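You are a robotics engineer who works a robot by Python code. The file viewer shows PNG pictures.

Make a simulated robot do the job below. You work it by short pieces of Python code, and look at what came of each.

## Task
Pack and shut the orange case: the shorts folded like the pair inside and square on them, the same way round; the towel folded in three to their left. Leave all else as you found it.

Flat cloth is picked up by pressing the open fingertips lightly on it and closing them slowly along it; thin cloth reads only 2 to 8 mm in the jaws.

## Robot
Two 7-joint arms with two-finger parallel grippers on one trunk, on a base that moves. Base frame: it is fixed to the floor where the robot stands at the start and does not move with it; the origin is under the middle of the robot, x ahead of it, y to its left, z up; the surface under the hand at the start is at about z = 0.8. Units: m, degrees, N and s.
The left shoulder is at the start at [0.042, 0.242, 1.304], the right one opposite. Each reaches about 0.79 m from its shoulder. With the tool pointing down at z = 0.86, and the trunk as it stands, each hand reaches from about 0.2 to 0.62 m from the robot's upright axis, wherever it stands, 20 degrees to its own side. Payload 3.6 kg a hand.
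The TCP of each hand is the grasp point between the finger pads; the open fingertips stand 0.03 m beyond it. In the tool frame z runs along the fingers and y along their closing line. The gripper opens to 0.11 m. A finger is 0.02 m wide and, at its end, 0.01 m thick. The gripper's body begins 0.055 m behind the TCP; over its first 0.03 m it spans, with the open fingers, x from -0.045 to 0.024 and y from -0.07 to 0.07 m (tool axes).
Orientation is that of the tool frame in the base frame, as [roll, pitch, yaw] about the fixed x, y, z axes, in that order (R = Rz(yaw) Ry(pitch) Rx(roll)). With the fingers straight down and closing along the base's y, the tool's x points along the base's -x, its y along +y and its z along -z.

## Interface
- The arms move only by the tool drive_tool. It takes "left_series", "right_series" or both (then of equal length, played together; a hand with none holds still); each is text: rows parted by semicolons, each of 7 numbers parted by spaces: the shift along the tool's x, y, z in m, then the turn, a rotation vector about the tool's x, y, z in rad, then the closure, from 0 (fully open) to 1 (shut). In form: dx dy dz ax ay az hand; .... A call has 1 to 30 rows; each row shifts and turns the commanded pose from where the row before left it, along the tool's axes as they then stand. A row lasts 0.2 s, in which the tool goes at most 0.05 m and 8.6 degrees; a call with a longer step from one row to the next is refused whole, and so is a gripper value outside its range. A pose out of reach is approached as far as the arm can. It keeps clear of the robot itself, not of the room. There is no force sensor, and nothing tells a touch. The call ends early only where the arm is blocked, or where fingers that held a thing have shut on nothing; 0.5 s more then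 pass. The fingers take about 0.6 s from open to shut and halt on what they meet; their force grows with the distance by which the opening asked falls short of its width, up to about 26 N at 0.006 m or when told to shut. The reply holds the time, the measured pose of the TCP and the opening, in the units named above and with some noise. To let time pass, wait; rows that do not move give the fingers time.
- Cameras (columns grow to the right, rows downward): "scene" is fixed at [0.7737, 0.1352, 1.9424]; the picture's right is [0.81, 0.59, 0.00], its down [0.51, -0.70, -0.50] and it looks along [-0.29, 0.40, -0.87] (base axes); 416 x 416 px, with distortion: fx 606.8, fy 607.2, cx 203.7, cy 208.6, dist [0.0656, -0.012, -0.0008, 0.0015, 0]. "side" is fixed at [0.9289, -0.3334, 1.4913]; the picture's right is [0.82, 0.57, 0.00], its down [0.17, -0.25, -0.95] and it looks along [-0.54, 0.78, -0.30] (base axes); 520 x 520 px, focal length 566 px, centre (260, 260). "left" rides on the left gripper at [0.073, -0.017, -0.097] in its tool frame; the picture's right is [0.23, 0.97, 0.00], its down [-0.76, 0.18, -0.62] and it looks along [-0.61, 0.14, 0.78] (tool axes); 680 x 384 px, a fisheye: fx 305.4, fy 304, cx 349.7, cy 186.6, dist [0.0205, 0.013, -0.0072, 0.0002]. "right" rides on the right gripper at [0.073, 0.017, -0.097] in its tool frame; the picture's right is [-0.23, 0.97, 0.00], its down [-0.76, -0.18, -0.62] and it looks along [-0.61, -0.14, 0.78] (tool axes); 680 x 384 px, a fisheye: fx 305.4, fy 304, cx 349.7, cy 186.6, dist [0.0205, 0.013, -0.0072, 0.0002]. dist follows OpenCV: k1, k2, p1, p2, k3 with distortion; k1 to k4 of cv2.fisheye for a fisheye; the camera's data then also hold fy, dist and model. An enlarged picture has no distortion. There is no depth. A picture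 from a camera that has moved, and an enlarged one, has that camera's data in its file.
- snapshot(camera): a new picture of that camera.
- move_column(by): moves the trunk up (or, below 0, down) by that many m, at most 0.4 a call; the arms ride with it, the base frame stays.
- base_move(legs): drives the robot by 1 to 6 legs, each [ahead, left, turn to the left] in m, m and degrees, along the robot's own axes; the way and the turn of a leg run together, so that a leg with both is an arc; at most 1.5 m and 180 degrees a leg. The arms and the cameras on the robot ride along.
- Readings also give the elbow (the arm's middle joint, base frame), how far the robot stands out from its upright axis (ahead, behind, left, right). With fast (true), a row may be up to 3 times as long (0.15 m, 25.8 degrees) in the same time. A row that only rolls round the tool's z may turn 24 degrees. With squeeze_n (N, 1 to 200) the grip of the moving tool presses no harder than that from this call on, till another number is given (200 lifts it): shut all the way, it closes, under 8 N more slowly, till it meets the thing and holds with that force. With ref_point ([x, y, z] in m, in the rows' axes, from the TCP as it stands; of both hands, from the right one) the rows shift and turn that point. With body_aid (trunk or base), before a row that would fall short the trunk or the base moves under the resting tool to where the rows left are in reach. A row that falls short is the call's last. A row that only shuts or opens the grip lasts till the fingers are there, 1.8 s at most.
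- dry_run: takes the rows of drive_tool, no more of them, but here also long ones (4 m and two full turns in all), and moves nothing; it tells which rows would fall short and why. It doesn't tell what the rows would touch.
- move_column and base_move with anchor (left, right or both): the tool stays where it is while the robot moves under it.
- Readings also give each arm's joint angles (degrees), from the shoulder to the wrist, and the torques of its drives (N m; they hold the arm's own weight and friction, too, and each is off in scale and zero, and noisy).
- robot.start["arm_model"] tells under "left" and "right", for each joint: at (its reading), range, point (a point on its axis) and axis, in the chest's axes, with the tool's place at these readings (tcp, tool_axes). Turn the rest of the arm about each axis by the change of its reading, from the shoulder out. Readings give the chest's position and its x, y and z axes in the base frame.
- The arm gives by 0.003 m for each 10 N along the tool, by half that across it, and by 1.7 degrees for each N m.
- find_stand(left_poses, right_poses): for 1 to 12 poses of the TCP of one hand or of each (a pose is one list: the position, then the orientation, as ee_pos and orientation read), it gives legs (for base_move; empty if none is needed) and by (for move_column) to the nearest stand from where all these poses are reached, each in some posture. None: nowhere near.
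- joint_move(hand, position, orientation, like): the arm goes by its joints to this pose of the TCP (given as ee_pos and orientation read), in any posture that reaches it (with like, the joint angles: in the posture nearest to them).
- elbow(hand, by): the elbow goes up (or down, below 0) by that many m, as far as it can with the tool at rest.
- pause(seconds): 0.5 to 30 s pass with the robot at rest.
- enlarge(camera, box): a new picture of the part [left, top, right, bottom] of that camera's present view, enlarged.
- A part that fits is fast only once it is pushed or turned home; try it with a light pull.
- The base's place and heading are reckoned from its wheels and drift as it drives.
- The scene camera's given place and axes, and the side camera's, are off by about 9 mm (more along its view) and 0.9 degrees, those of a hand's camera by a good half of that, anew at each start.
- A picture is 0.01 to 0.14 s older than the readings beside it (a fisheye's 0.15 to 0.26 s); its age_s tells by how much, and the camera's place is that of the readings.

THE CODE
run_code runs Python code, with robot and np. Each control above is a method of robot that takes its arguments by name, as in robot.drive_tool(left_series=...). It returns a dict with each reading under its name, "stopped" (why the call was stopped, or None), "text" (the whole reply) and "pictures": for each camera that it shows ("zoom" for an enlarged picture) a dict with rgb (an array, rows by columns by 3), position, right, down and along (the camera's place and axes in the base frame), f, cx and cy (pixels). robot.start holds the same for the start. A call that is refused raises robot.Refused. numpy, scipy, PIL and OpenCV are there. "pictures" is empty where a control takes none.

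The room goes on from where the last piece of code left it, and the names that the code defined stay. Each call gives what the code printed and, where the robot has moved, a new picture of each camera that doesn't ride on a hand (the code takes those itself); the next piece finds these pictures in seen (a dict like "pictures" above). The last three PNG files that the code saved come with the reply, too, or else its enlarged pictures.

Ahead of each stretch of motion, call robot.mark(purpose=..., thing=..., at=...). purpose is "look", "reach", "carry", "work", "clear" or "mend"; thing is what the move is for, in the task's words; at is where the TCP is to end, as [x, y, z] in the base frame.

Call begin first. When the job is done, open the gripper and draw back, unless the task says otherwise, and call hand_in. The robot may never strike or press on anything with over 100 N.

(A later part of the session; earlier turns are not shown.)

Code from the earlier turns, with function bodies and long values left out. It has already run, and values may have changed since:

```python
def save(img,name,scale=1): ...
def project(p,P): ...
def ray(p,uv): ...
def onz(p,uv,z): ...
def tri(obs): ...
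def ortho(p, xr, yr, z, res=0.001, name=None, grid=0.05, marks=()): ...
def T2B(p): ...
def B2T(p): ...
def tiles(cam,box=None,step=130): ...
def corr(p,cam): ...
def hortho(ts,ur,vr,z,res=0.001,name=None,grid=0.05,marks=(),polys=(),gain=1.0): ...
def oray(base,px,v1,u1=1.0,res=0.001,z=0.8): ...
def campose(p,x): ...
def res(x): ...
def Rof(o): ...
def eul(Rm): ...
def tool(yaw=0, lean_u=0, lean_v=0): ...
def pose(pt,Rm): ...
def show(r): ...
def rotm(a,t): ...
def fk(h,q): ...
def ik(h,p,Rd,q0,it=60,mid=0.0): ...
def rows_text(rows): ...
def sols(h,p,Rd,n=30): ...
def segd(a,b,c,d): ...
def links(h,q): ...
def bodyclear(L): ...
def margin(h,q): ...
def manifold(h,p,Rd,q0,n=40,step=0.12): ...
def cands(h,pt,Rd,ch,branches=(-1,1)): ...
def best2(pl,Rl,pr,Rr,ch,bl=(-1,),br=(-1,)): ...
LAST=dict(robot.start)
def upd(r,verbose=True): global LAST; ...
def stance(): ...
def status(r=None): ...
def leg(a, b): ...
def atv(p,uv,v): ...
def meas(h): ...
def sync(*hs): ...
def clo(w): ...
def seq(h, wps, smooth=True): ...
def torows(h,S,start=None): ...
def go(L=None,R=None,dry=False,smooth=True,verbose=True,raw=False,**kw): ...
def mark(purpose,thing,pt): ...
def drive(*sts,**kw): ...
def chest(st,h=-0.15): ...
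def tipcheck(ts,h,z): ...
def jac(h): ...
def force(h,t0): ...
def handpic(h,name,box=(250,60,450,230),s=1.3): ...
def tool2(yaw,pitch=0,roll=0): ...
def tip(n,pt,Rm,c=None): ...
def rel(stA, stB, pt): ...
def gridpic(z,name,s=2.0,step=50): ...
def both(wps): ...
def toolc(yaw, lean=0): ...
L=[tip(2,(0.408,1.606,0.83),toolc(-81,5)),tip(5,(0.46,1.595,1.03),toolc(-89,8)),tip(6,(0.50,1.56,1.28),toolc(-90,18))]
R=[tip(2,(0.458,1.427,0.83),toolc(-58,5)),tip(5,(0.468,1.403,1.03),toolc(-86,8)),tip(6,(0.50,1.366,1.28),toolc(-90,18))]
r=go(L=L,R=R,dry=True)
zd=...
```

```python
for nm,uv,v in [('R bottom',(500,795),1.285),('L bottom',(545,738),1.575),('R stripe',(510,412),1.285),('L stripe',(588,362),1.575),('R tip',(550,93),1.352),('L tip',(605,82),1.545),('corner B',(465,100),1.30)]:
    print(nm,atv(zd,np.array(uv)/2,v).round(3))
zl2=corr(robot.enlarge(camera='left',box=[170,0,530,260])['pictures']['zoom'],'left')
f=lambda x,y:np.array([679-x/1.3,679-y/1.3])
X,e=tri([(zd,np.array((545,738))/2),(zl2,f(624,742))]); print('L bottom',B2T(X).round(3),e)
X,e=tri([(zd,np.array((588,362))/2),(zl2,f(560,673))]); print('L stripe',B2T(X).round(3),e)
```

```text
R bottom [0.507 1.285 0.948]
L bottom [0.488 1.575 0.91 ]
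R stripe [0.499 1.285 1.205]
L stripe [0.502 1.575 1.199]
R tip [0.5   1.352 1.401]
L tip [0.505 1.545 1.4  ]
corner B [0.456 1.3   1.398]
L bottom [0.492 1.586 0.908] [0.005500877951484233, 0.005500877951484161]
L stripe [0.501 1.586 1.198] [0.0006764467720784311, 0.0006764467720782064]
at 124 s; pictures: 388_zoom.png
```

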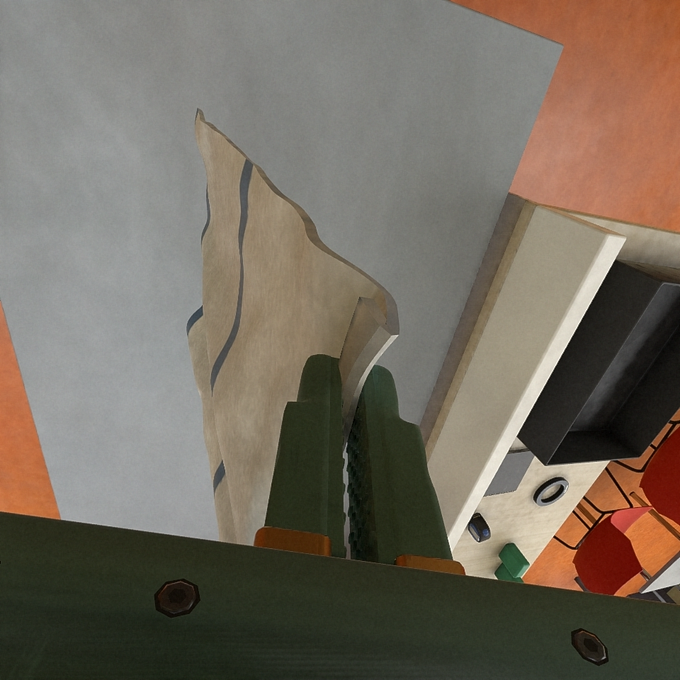

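```python
mark('work','towel',[0.44,1.15,0.86])
drive((0.05,1.0,0.0))
upd(robot.move_column(by=-0.11)); sync()
VL,VR=1.135,0.939
def both(wps):
    return dict(L=[tip(n,(u,VL,z),tool(-90,le),c) for n,u,z,le,c in wps],R=[tip(n,(u,VR,z),tool(-90,le),c) for n,u,z,le,c in wps])
ap=[(2,0.55,1.288,22,None),(3,0.66,1.28,27,None),(2,0.70,1.275,30,None)]
lay=[(1,0.685,1.263,30,None),(1,0.65,1.245,30,None),(1,0.61,1.222,30,None),(2,0.55,1.175,30,None),(5,0.41,1.035,22,None),(3,0.345,0.935,8,None)]
back=[(2,0.37,0.90,-5,None),(3,0.44,0.84,-28,None)]
r=go(**both(ap+lay+back),dry=True)
if 'every row' in r['text']:
    go(**both(ap))
    zd=robot.enlarge(camera='side',box=[330,120,510,360])['pictures']['zoom']; gridpic(zd,'a.png',2); zd=corr(zd,'side')
    handpic('left','b.png',(170,0,530,260));
```

```text
t 127.2 stopped None stance [0.047 1.004 0.3  ] chest [-0.1731, 0.9896, 1.3936] pitch 1.5 out [0.49, 0.28, 0.47, 0.36]
  left [0.5048 1.1629 1.4289] z [ 0.31 -0.   -0.95] x [0.01 1.   0.  ] w 0.0045 q [124.8, 36.1, -93.7, 99.0, 140.6, -113.8, 9.5] elb [0.3  1.41 1.54]
  right [0.5033 0.9695 1.4282] z [ 0.31  0.   -0.95] x [0.01 1.   0.  ] w 0.0066 q [131.2, 15.1, -102.2, 88.1, -100.7, 102.4, -51.3] elb [0.32 0.71 1.59]
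t 129.2 stopped None stance [0.047 1.004 0.3  ] chest [-0.157, 0.9948, 1.2832] pitch 4.3 out [0.49, 0.28, 0.47, 0.37]
  left [0.5032 1.1646 1.32  ] z [ 0.31 -0.   -0.95] x [0.01 1.   0.  ] w 0.0045 q [129.7, 37.4, -94.4, 102.8, 142.3, -113.5, 11.7] elb [0.31 1.41 1.43]
  right [0.5024 0.9708 1.3192] z [ 0.31  0.   -0.95] x [0.01 1.   0.01] w 0.0066 q [135.3, 16.3, -101.5, 92.0, -99.9, 102.4, -48.5] elb [0.33 0.7  1.48]
DRY 25 rows, max step {'left': (np.float64(0.042), np.float64(7.7)), 'right': (np.float64(0.042), np.float64(7.7))} every row is in reach
t 131.5 stopped None stance [0.047 1.004 0.3  ] chest [-0.1567, 0.9949, 1.2831] pitch 4.3 out [0.66, 0.28, 0.38, 0.33]
  left [0.6859 1.1345 1.2997] z [ 0.5  -0.   -0.86] x [ 0.  1. -0.] w 0.0045 q [113.4, 18.6, -87.9, 64.2, 112.7, -101.1, -13.3] elb [0.38 1.32 1.38]
  right [0.6855 0.939  1.2994] z [ 0.5  -0.   -0.87] x [ 0.  1. -0.] w 0.0062 q [123.2, 7.8, -108.0, 57.3, -107.2, 88.6, -67.3] elb [0.38 0.75 1.42]
  err left [ 0.0009 -0.0005 -0.0013] 0.3 tq [18.8, 1.31, 4.89, -1.41, -0.59, 0.07, -0.02]
  err right [ 0.0005 -0.     -0.0016] 0.1 tq [17.99, 2.83, 4.66, -2.96, -0.31, -0.61, 0.27]
at 132 s; pictures: scene, side, a.png, b.png
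```

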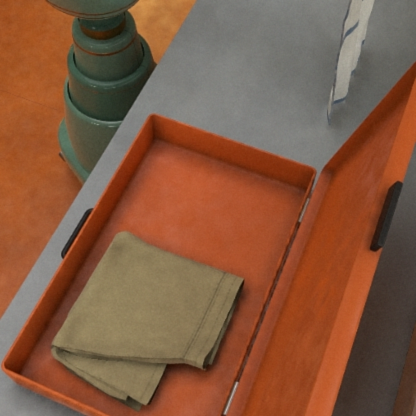

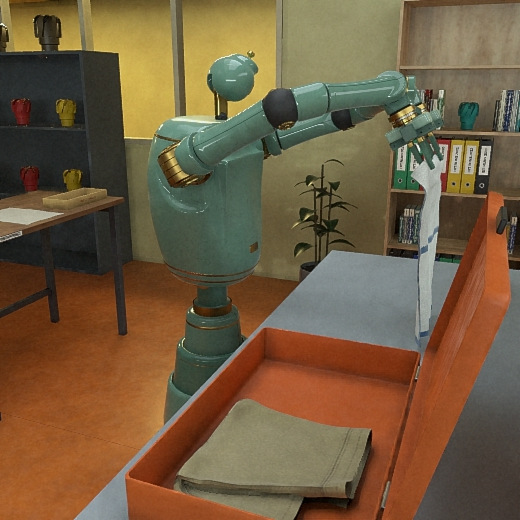

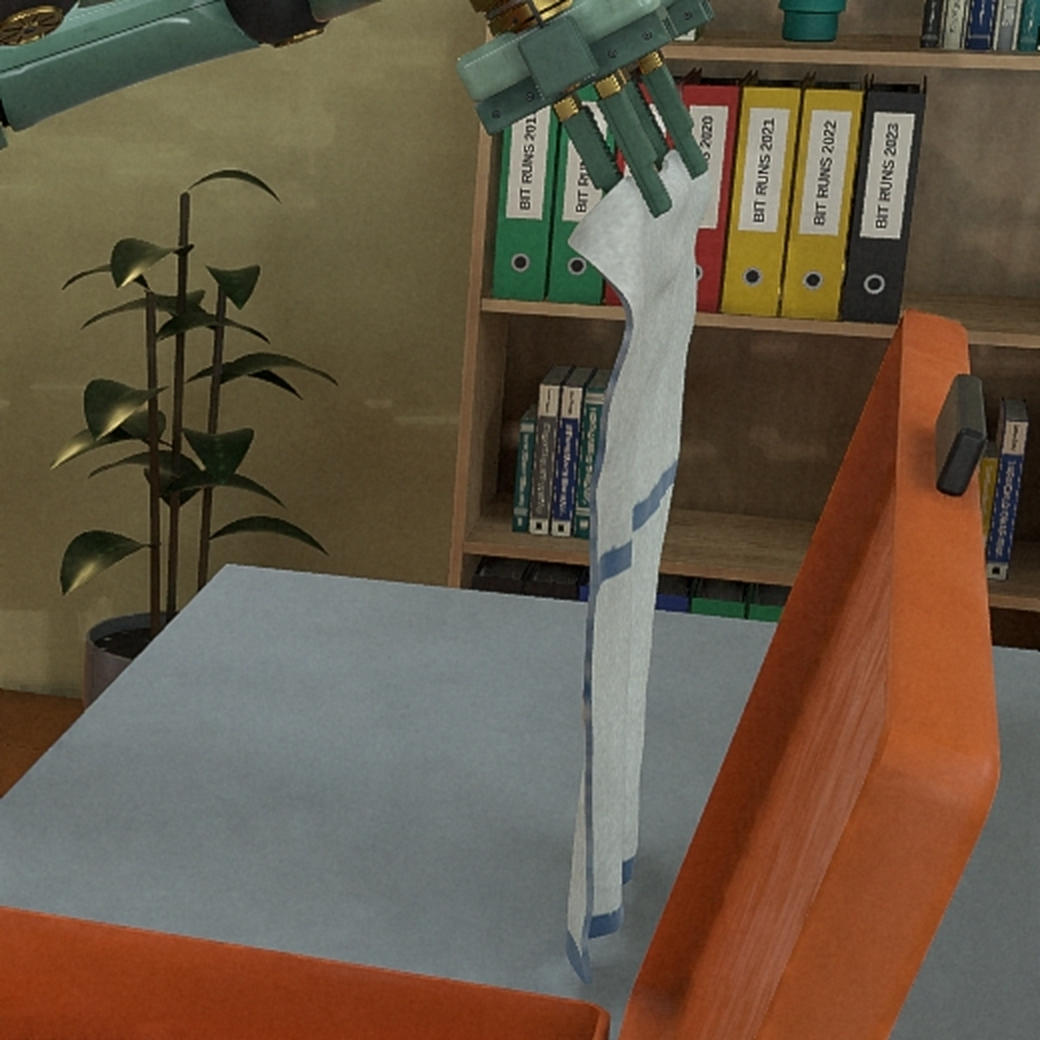

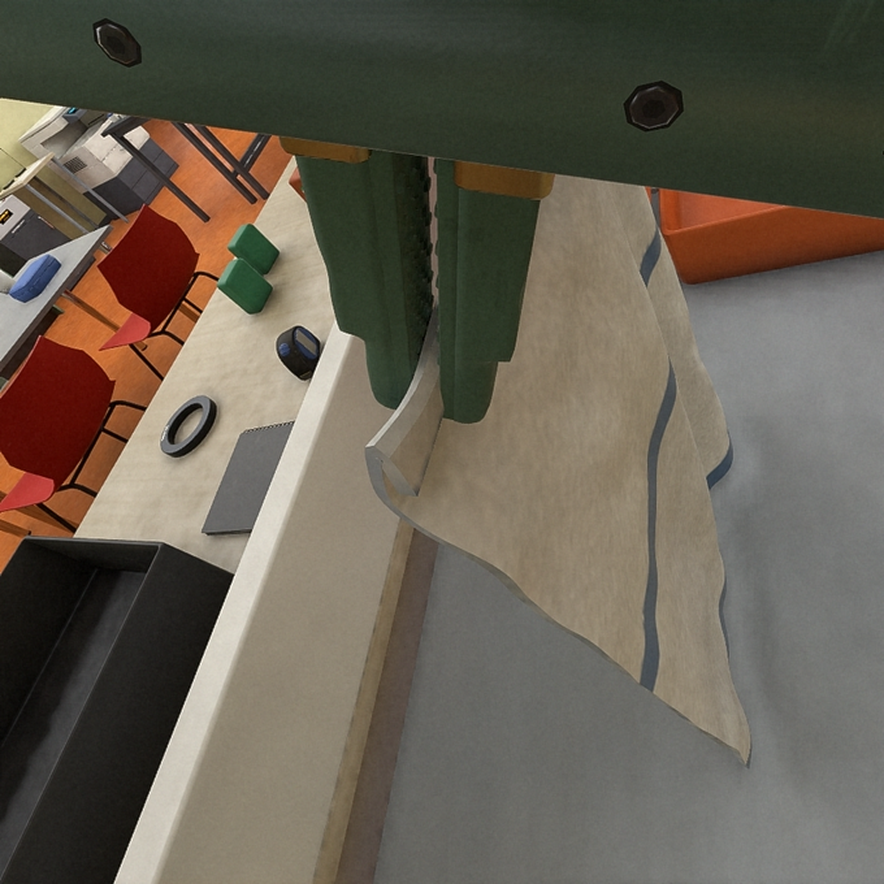

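```python
go(**both(lay))
hortho(tiles('scene',[140,0,416,180],100),(0.24,0.80),(0.75,1.35),0.805,0.0006,'a.png')
zd=robot.enlarge(camera='side',box=[270,240,450,370])['pictures']['zoom']; gridpic(zd,'b.png',2); zd=corr(zd,'side')
hortho(tiles('left',[100,0,680,280],190),(0.24,0.80),(0.75,1.35),0.805,0.0006,'c.png');
```

```text
t 138.9 stopped None stance [0.047 1.004 0.3  ] chest [-0.1566, 0.9951, 1.2831] pitch 4.3 out [0.42, 0.28, 0.47, 0.38]
  left [0.3428 1.1352 0.9631] z [ 0.14  0.   -0.99] x [0. 1. 0.] w 0.0045 q [88.0, 35.4, -115.0, 136.0, 84.5, -91.7, 44.0] elb [0.36 1.41 1.24]
  right [0.3417 0.9391 0.9633] z [ 0.14 -0.   -0.99] x [0. 1. 0.] w 0.006 q [96.8, 17.3, -121.2, 129.6, -139.8, 81.8, 5.6] elb [0.4  0.69 1.28]
  err left [ 0.002   0.0002 -0.0016] 0.1 tq [11.26, 1.29, 4.15, 1.66, -0.28, 0.0, -0.01]
  err right [ 0.0009  0.0001 -0.0014] 0.0 tq [12.39, 1.51, 4.38, 1.81, -0.01, -0.19, 0.22]
at 139 s; pictures: scene, side, a.png, b.png, c.png
```

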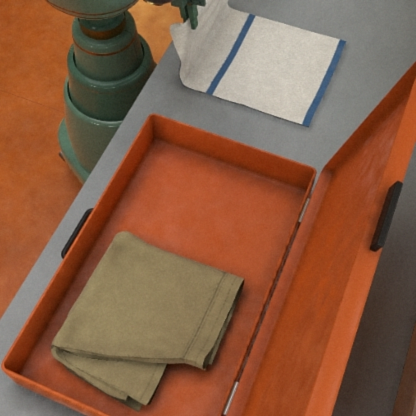

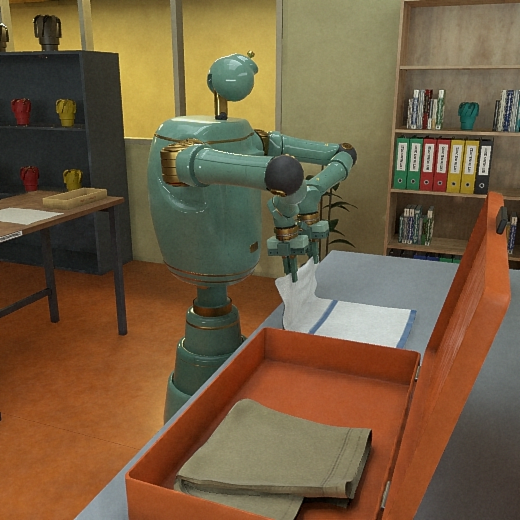

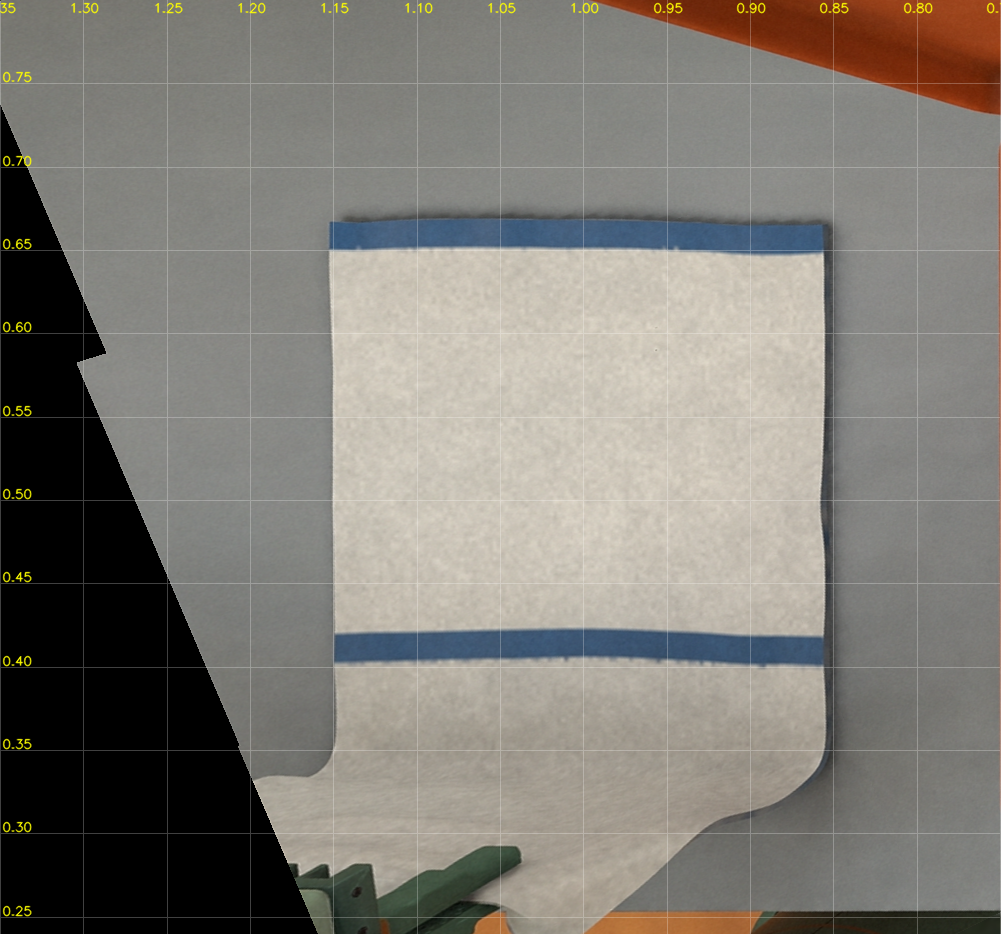

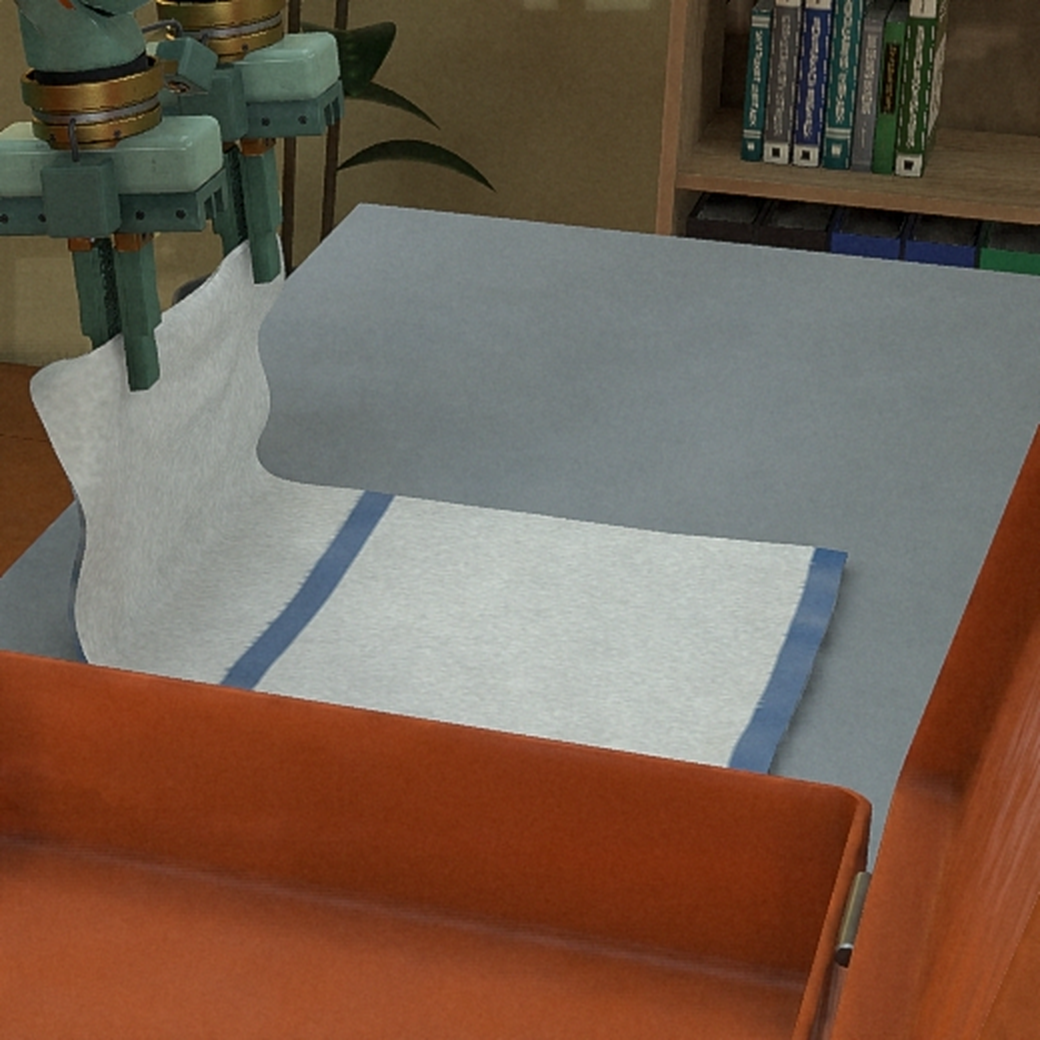

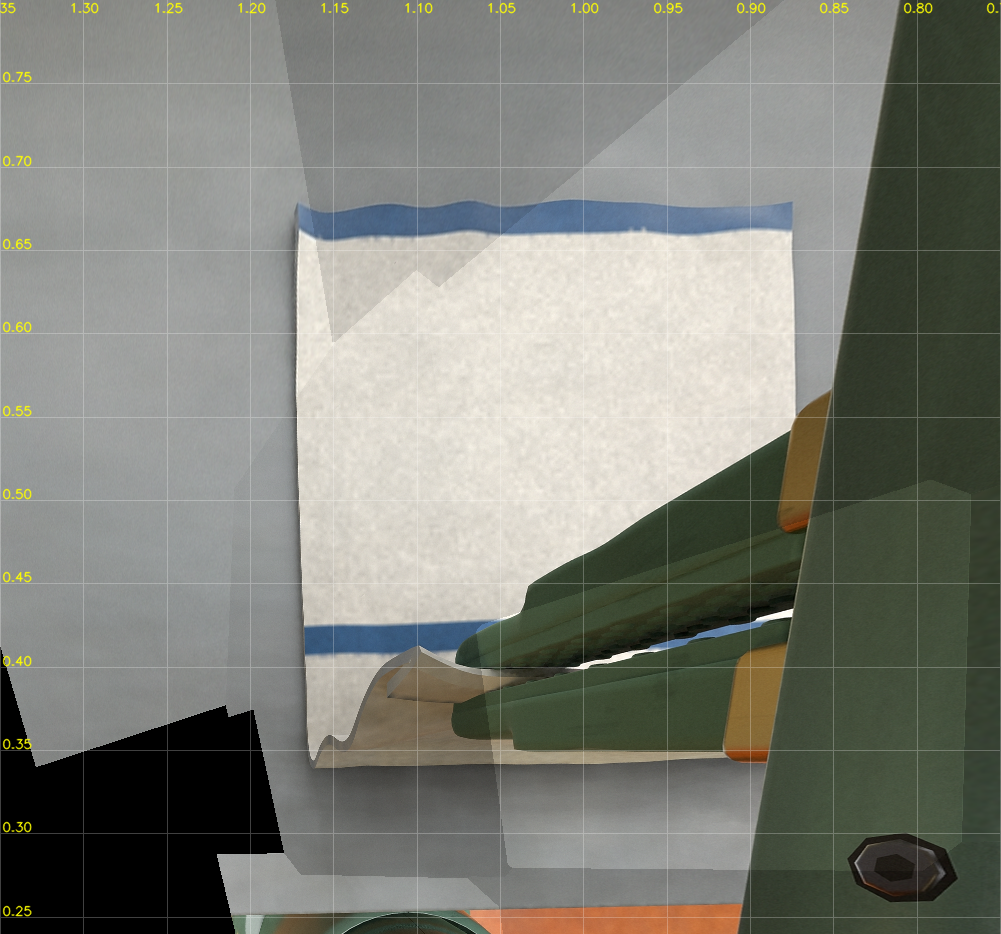

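```python
VL,VR=1.138,0.942
mark('work','towel',[0.457,1.138,0.858])
go(**both([(1,0.352,0.92,2,None),(2,0.392,0.885,-12,None),(2,0.432,0.845,-24,None),(1,0.444,0.828,-26,None)]))
hortho(tiles('scene',[140,0,416,180],100),(0.24,0.80),(0.75,1.35),0.81,0.0006,'a.png')
zd=robot.enlarge(camera='side',box=[270,240,450,370])['pictures']['zoom']; gridpic(zd,'b.png',2); zd=corr(zd,'side')
handpic('left','c.png',(170,0,560,260));
```

```text
t 141.1 stopped None stance [0.047 1.004 0.3  ] chest [-0.1565, 0.995, 1.2831] pitch 4.3 out [0.55, 0.28, 0.4, 0.33]
  left [0.4589 1.1372 0.8532] z [-0.44 -0.   -0.9 ] x [ 0.    1.   -0.01] w 0.0043 q [74.0, 19.7, -107.6, 69.4, 128.3, -92.3, -15.3] elb [0.38 1.33 1.17]
  right [0.4576 0.9414 0.8539] z [-0.44  0.   -0.9 ] x [0. 1. 0.] w 0.0059 q [78.6, 7.4, -118.0, 62.5, -92.1, 85.4, -65.8] elb [0.4  0.75 1.18]
  err left [ 0.0018 -0.0008 -0.0018] 0.3 tq [17.26, 0.86, 3.96, 0.4, 0.13, -0.08, 0.06]
  err right [ 0.0005 -0.0006 -0.0011] 0.2 tq [16.93, 0.39, 4.46, 0.26, 0.4, 0.13, 0.25]
at 141 s; pictures: scene, side, a.png, b.png, c.png
```

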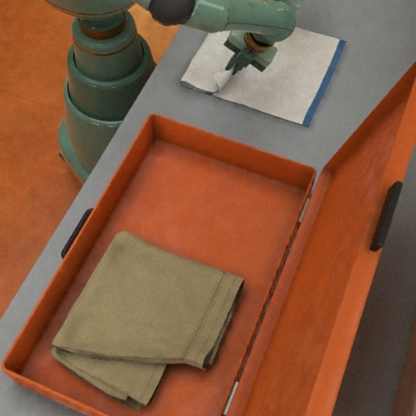

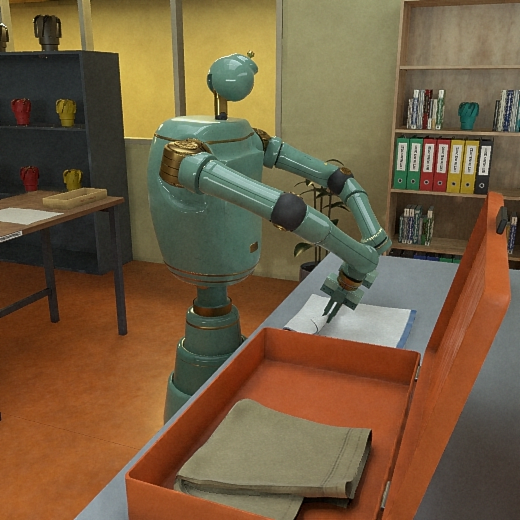

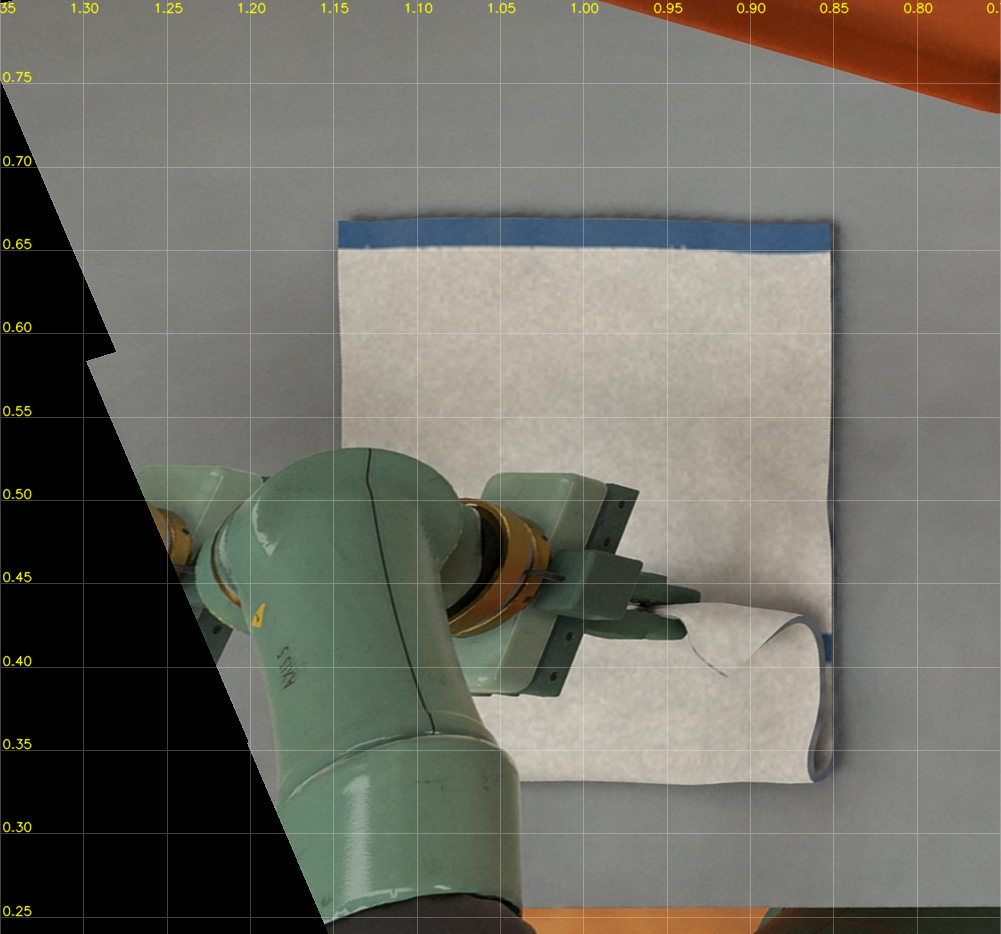

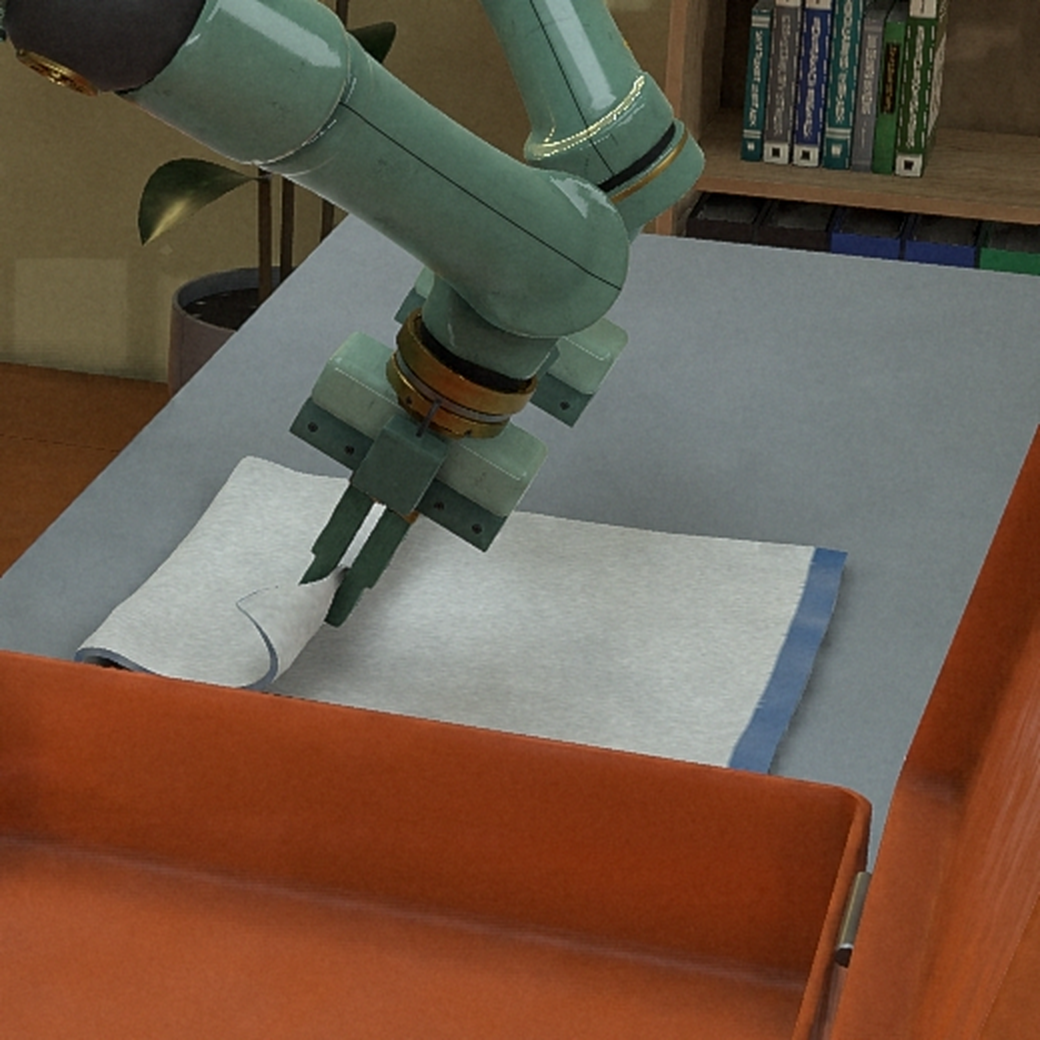

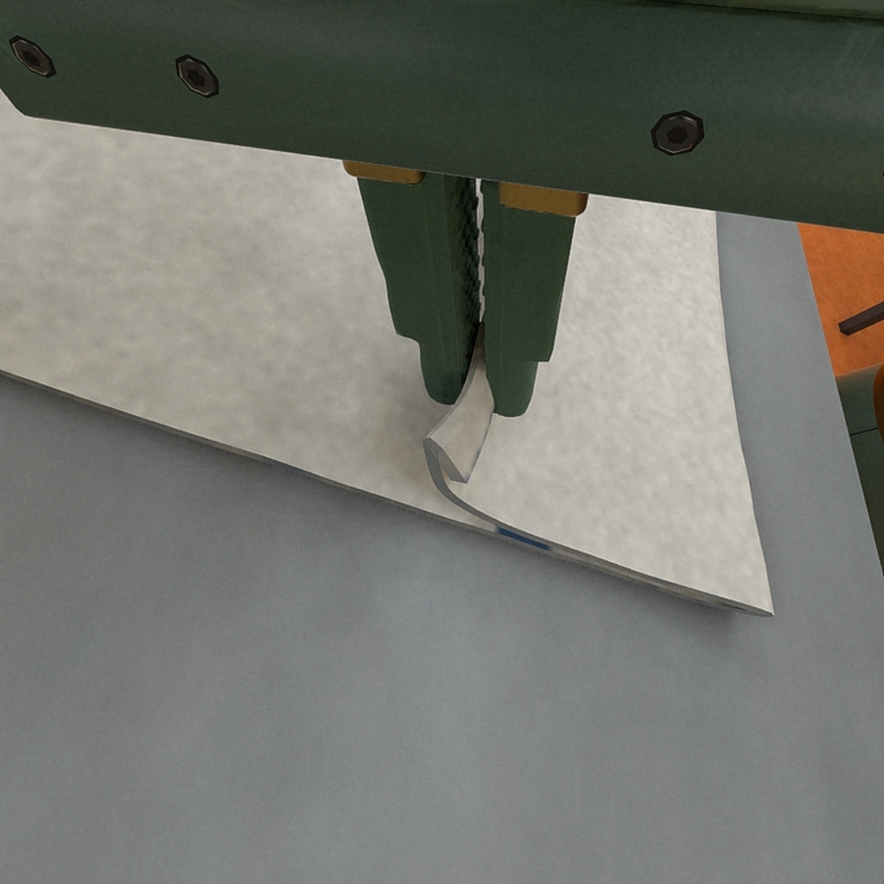

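```python
mark('clear','towel',[0.45,1.138,0.856])
go(**both([(4,0.446,0.826,-4,clo(0.07))]))
zd=robot.enlarge(camera='side',box=[270,270,400,370])['pictures']['zoom']; gridpic(zd,'a.png',2); zd=corr(zd,'side')
handpic('left','b.png',(170,0,560,260)); handpic('right','c.png',(170,0,560,260));
```

```text
t 143.1 stopped None stance [0.047 1.004 0.3  ] chest [-0.1565, 0.995, 1.2831] pitch 4.3 out [0.47, 0.28, 0.44, 0.36]
  left [0.4505 1.1381 0.8544] z [-0.07  0.   -1.  ] x [ 0.  1. -0.] w 0.0706 q [76.5, 28.3, -110.9, 94.0, 95.8, -75.7, 2.4] elb [0.37 1.37 1.18]
  right [0.4489 0.9408 0.8541] z [-0.07 -0.   -1.  ] x [-0.  1. -0.] w 0.0699 q [83.8, 13.9, -122.0, 88.5, -114.5, 66.4, -29.7] elb [0.4  0.71 1.21]
  err left [ 0.0024  0.0001 -0.0015] 0.2 tq [14.82, 0.2, 5.08, 0.91, -0.1, -0.06, -0.01]
  err right [ 0.0008 -0.0012 -0.0018] 0.2 tq [14.99, 0.91, 5.04, 1.15, 0.14, -0.2, 0.27]
at 143 s; pictures: scene, side, a.png, b.png, c.png
```

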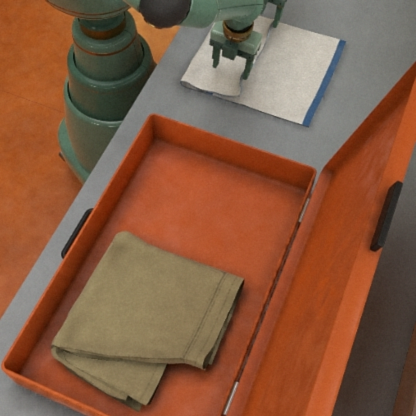

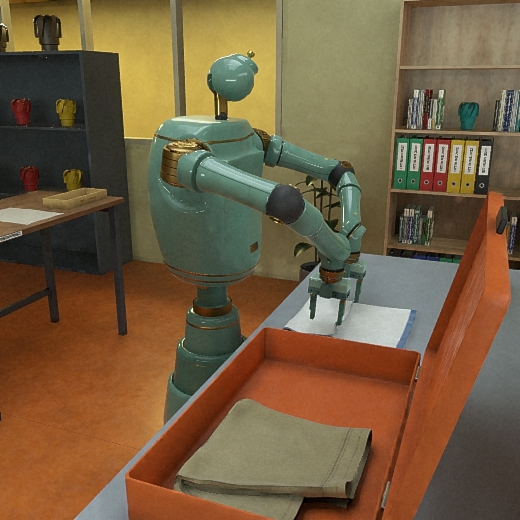

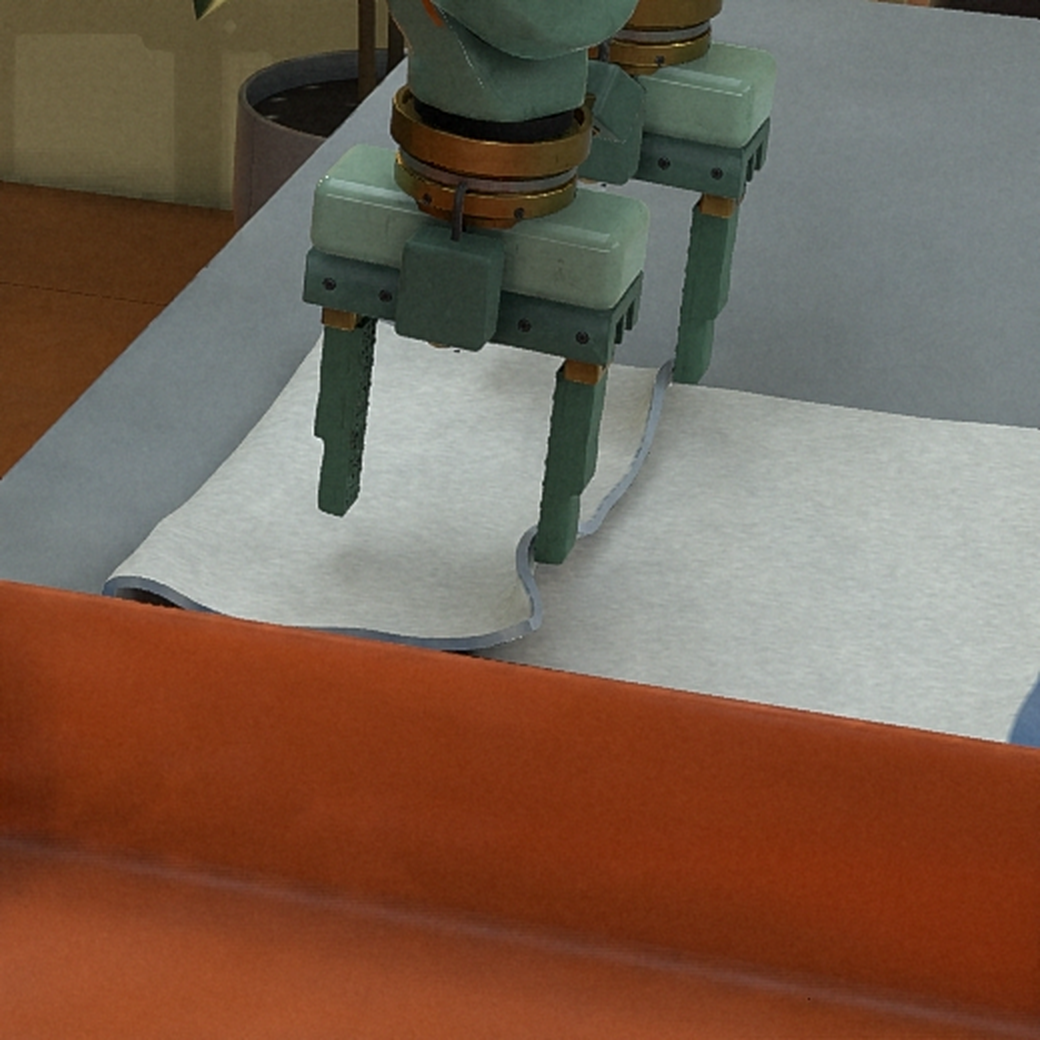

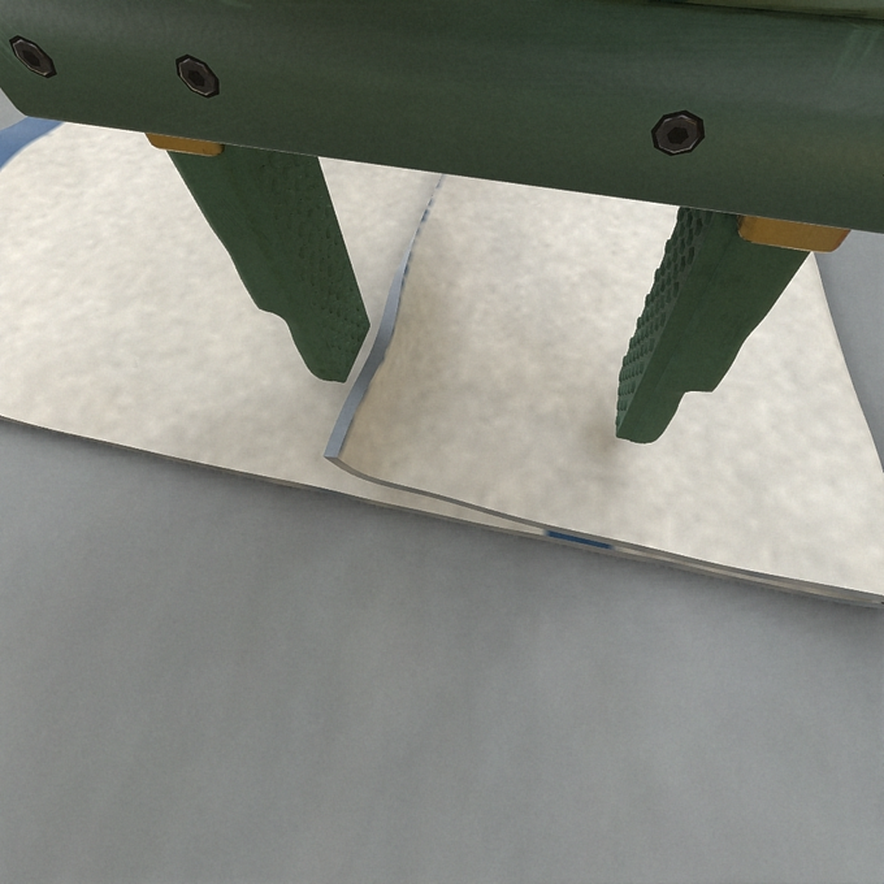

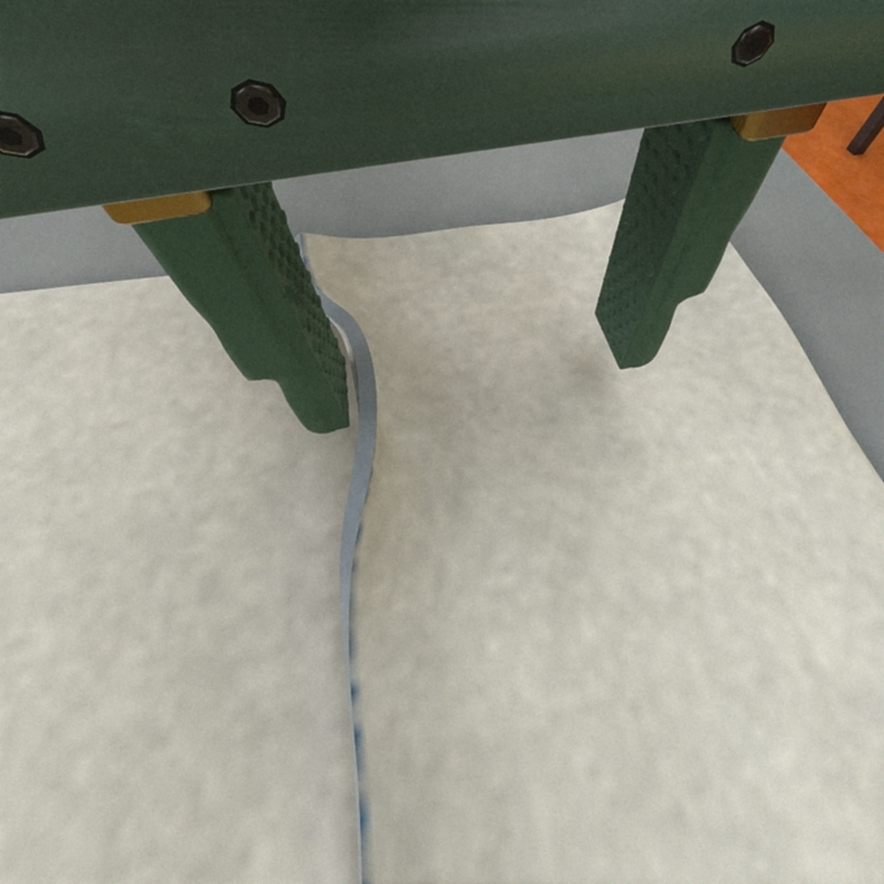

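```python
mark('reach','towel',[0.654,1.142,0.831])
L=[tip(2,(0.475,1.138,0.818),tool(-90,0)),tip(3,(0.545,1.138,0.818),tool(-90,0)),tip(4,(0.60,1.142,0.98),tool(-90,0),clo(0.06))]
R=[tip(2,(0.475,0.94,0.816),tool(-90,0)),tip(3,(0.545,0.935,0.816),tool(-90,0)),tip(4,(0.60,0.905,0.98),tool(-90,0),clo(0.06))]
r=go(L=L,R=R,dry=True)
if 'every row' in r['text']:
    go(L=L,R=R)
    hortho(tiles('left',[100,0,680,280],190),(0.28,0.75),(0.80,1.25),0.807,0.0005,'a.png')
    hortho(tiles('right',[100,0,680,280],190),(0.28,0.75),(0.80,1.25),0.807,0.0005,'b.png')
    upd(robot.move_column(by=-0.13)); sync()
```

```text
DRY 9 rows, max step {'left': (np.float64(0.043), np.float64(2.0)), 'right': (np.float64(0.044), np.float64(2.0))} every row is in reach
t 145.6 stopped None stance [0.047 1.004 0.3  ] chest [-0.1564, 0.9952, 1.2835] pitch 4.3 out [0.61, 0.28, 0.4, 0.37]
  left [0.6023 1.1414 1.0092] z [ 0.01 -0.   -1.  ] x [ 0.01  1.   -0.  ] w 0.0595 q [91.2, 21.6, -100.8, 70.8, 118.6, -92.6, -13.5] elb [0.39 1.34 1.26]
  right [0.6007 0.9044 1.0085] z [-0.  0. -1.] x [0. 1. 0.] w 0.0599 q [99.2, 14.3, -116.0, 68.4, -99.1, 81.8, -62.8] elb [0.41 0.71 1.3 ]
  err left [ 0.0023 -0.0006 -0.0008] 0.4 tq [18.7, 0.16, 5.42, -0.74, -0.23, 0.05, -0.03]
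  err right [ 0.0007 -0.0006 -0.0015] 0.1 tq [18.29, 0.63, 4.8, -1.54, 0.12, -0.16, 0.26]
t 147.8 stopped None stance [0.047 1.004 0.3  ] chest [-0.1209, 1.0034, 1.1543] pitch 10.3 out [0.61, 0.28, 0.42, 0.4]
  left [0.6013 1.1417 0.88  ] z [ 0.01  0.   -1.  ] x [-0.  1.  0.] w 0.0595 q [88.9, 27.2, -87.6, 83.6, 112.4, -103.7, -1.1] elb [0.42 1.36 1.09]
  right [0.6002 0.9046 0.88  ] z [ 0. -0. -1.] x [ 0.  1. -0.] w 0.0599 q [105.8, 19.3, -113.9, 81.2, -104.5, 82.0, -54.1] elb [0.44 0.69 1.17]
at 148 s; pictures: scene, side, a.png, b.png
```

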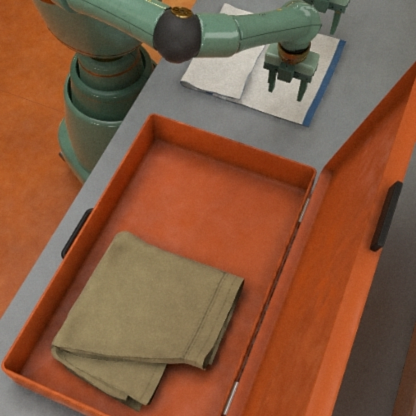

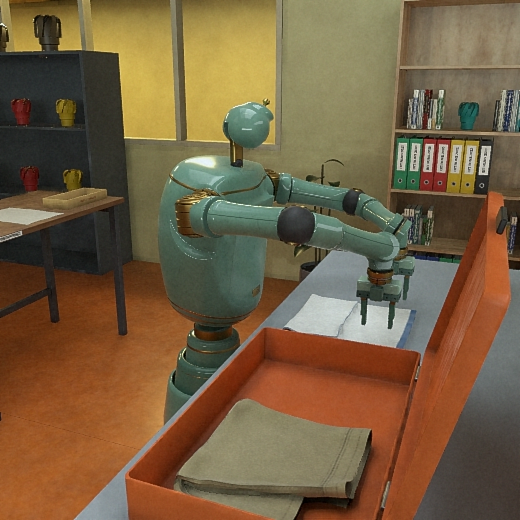

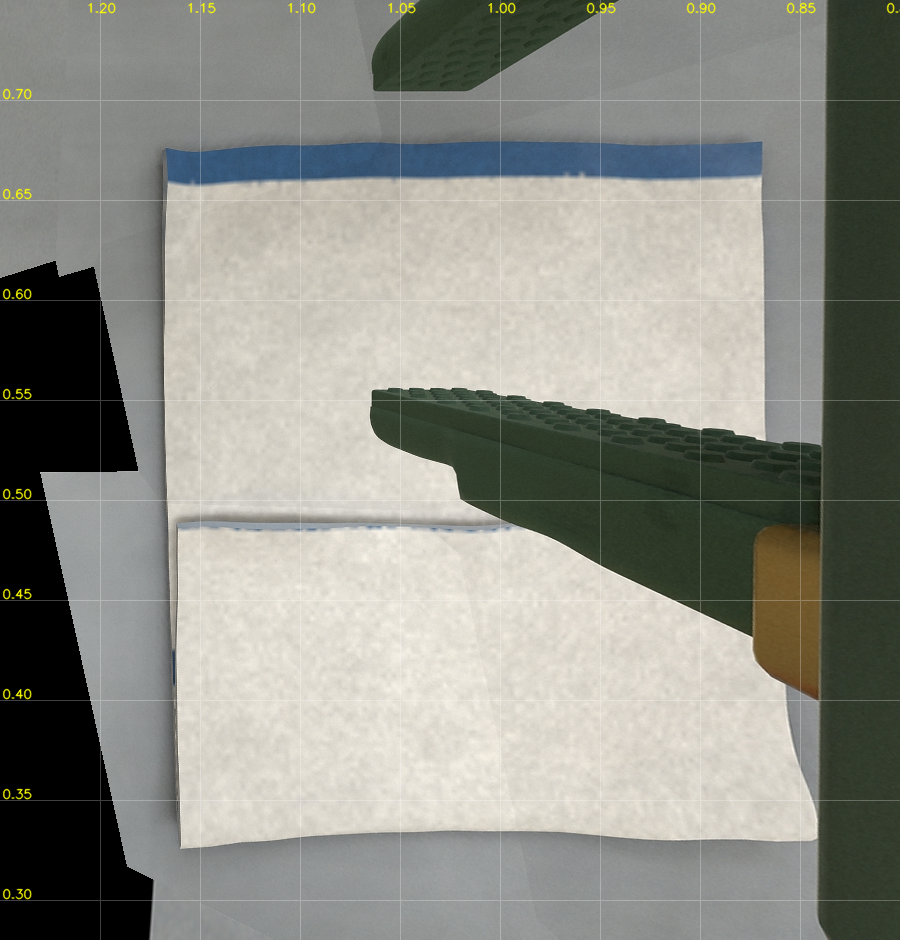

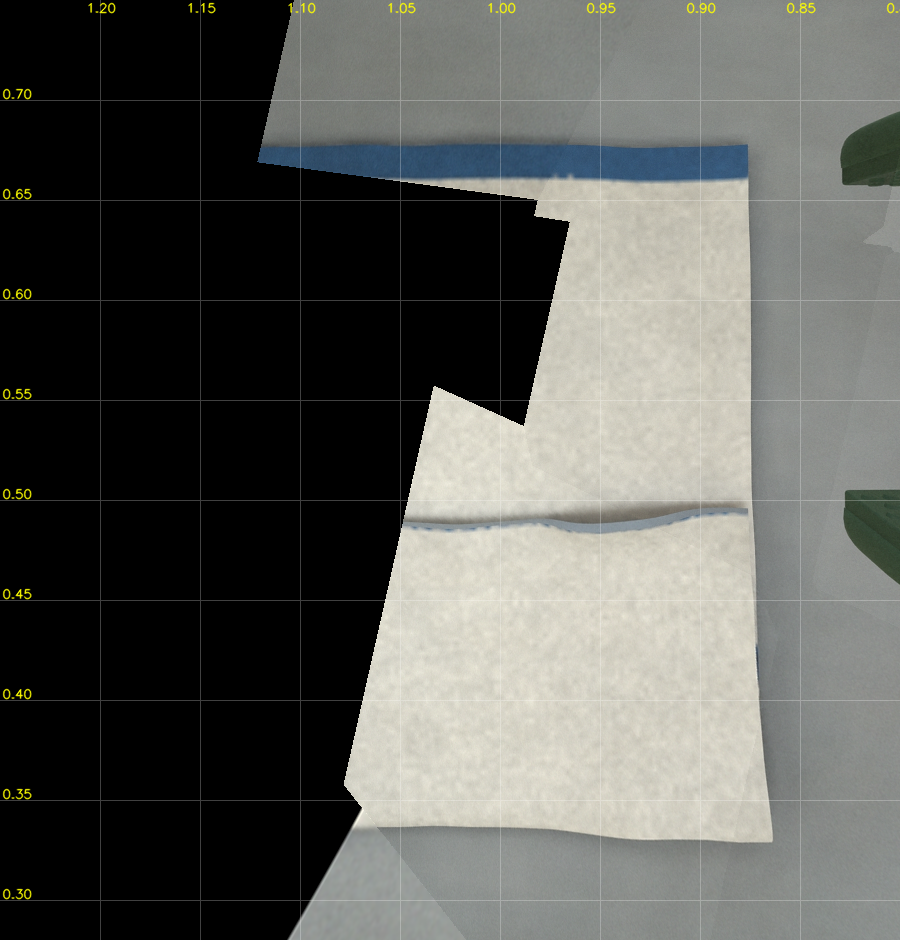

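```python
TQ={h:list(LAST[h+'_joint torques']) for h in('left','right')}
Rp=tool(-90,-5)
L=[tip(2,(0.650,1.140,0.83),Rp),tip(2,(0.654,1.140,0.81),Rp),tip(2,(0.654,1.140,0.8005),Rp)]
R=[tip(2,(0.652,0.902,0.83),Rp),tip(2,(0.656,0.902,0.81),Rp),tip(2,(0.656,0.902,0.7985),Rp)]
r=go(L=L,R=R,dry=True)
if 'every row' in r['text']:
    go(L=L,R=R)
    for h in TQ: print(h,force(h,TQ[h]).round(1))
    handpic('left','a.png',(200,10,500,260)); handpic('right','b.png',(200,10,500,260));
```

```text
DRY 6 rows, max step {'left': (np.float64(0.028), np.float64(2.7)), 'right': (np.float64(0.029), np.float64(2.5))} every row is in reach
t 149.4 stopped None stance [0.047 1.004 0.3  ] chest [-0.1214, 1.0033, 1.1544] pitch 10.2 out [0.68, 0.28, 0.35, 0.33]
  left [0.6568 1.1397 0.8325] z [-0.08 -0.   -1.  ] x [ 0.  1. -0.] w 0.0592 q [84.7, 13.3, -84.9, 51.0, 112.4, -103.1, -20.6] elb [0.43 1.29 1.07]
  right [0.6591 0.9016 0.8297] z [-0.09 -0.   -1.  ] x [ 0.  1. -0.] w 0.0594 q [95.9, 6.5, -114.6, 46.3, -97.5, 86.8, -77.9] elb [0.44 0.76 1.12]
  err left [ 0.0002 -0.0003  0.0021] 0.3 tq [14.89, -0.23, 2.79, 0.61, 0.11, 0.36, 0.01]
  err right [ 0.0005 -0.0004  0.0013] 0.2 tq [17.07, 0.4, 3.18, -0.74, 0.24, -0.58, 0.2]
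left [1.9 0.7 4.6]
right [0.5 1.  1.2]
at 149 s; pictures: scene, side, a.png, b.png
```

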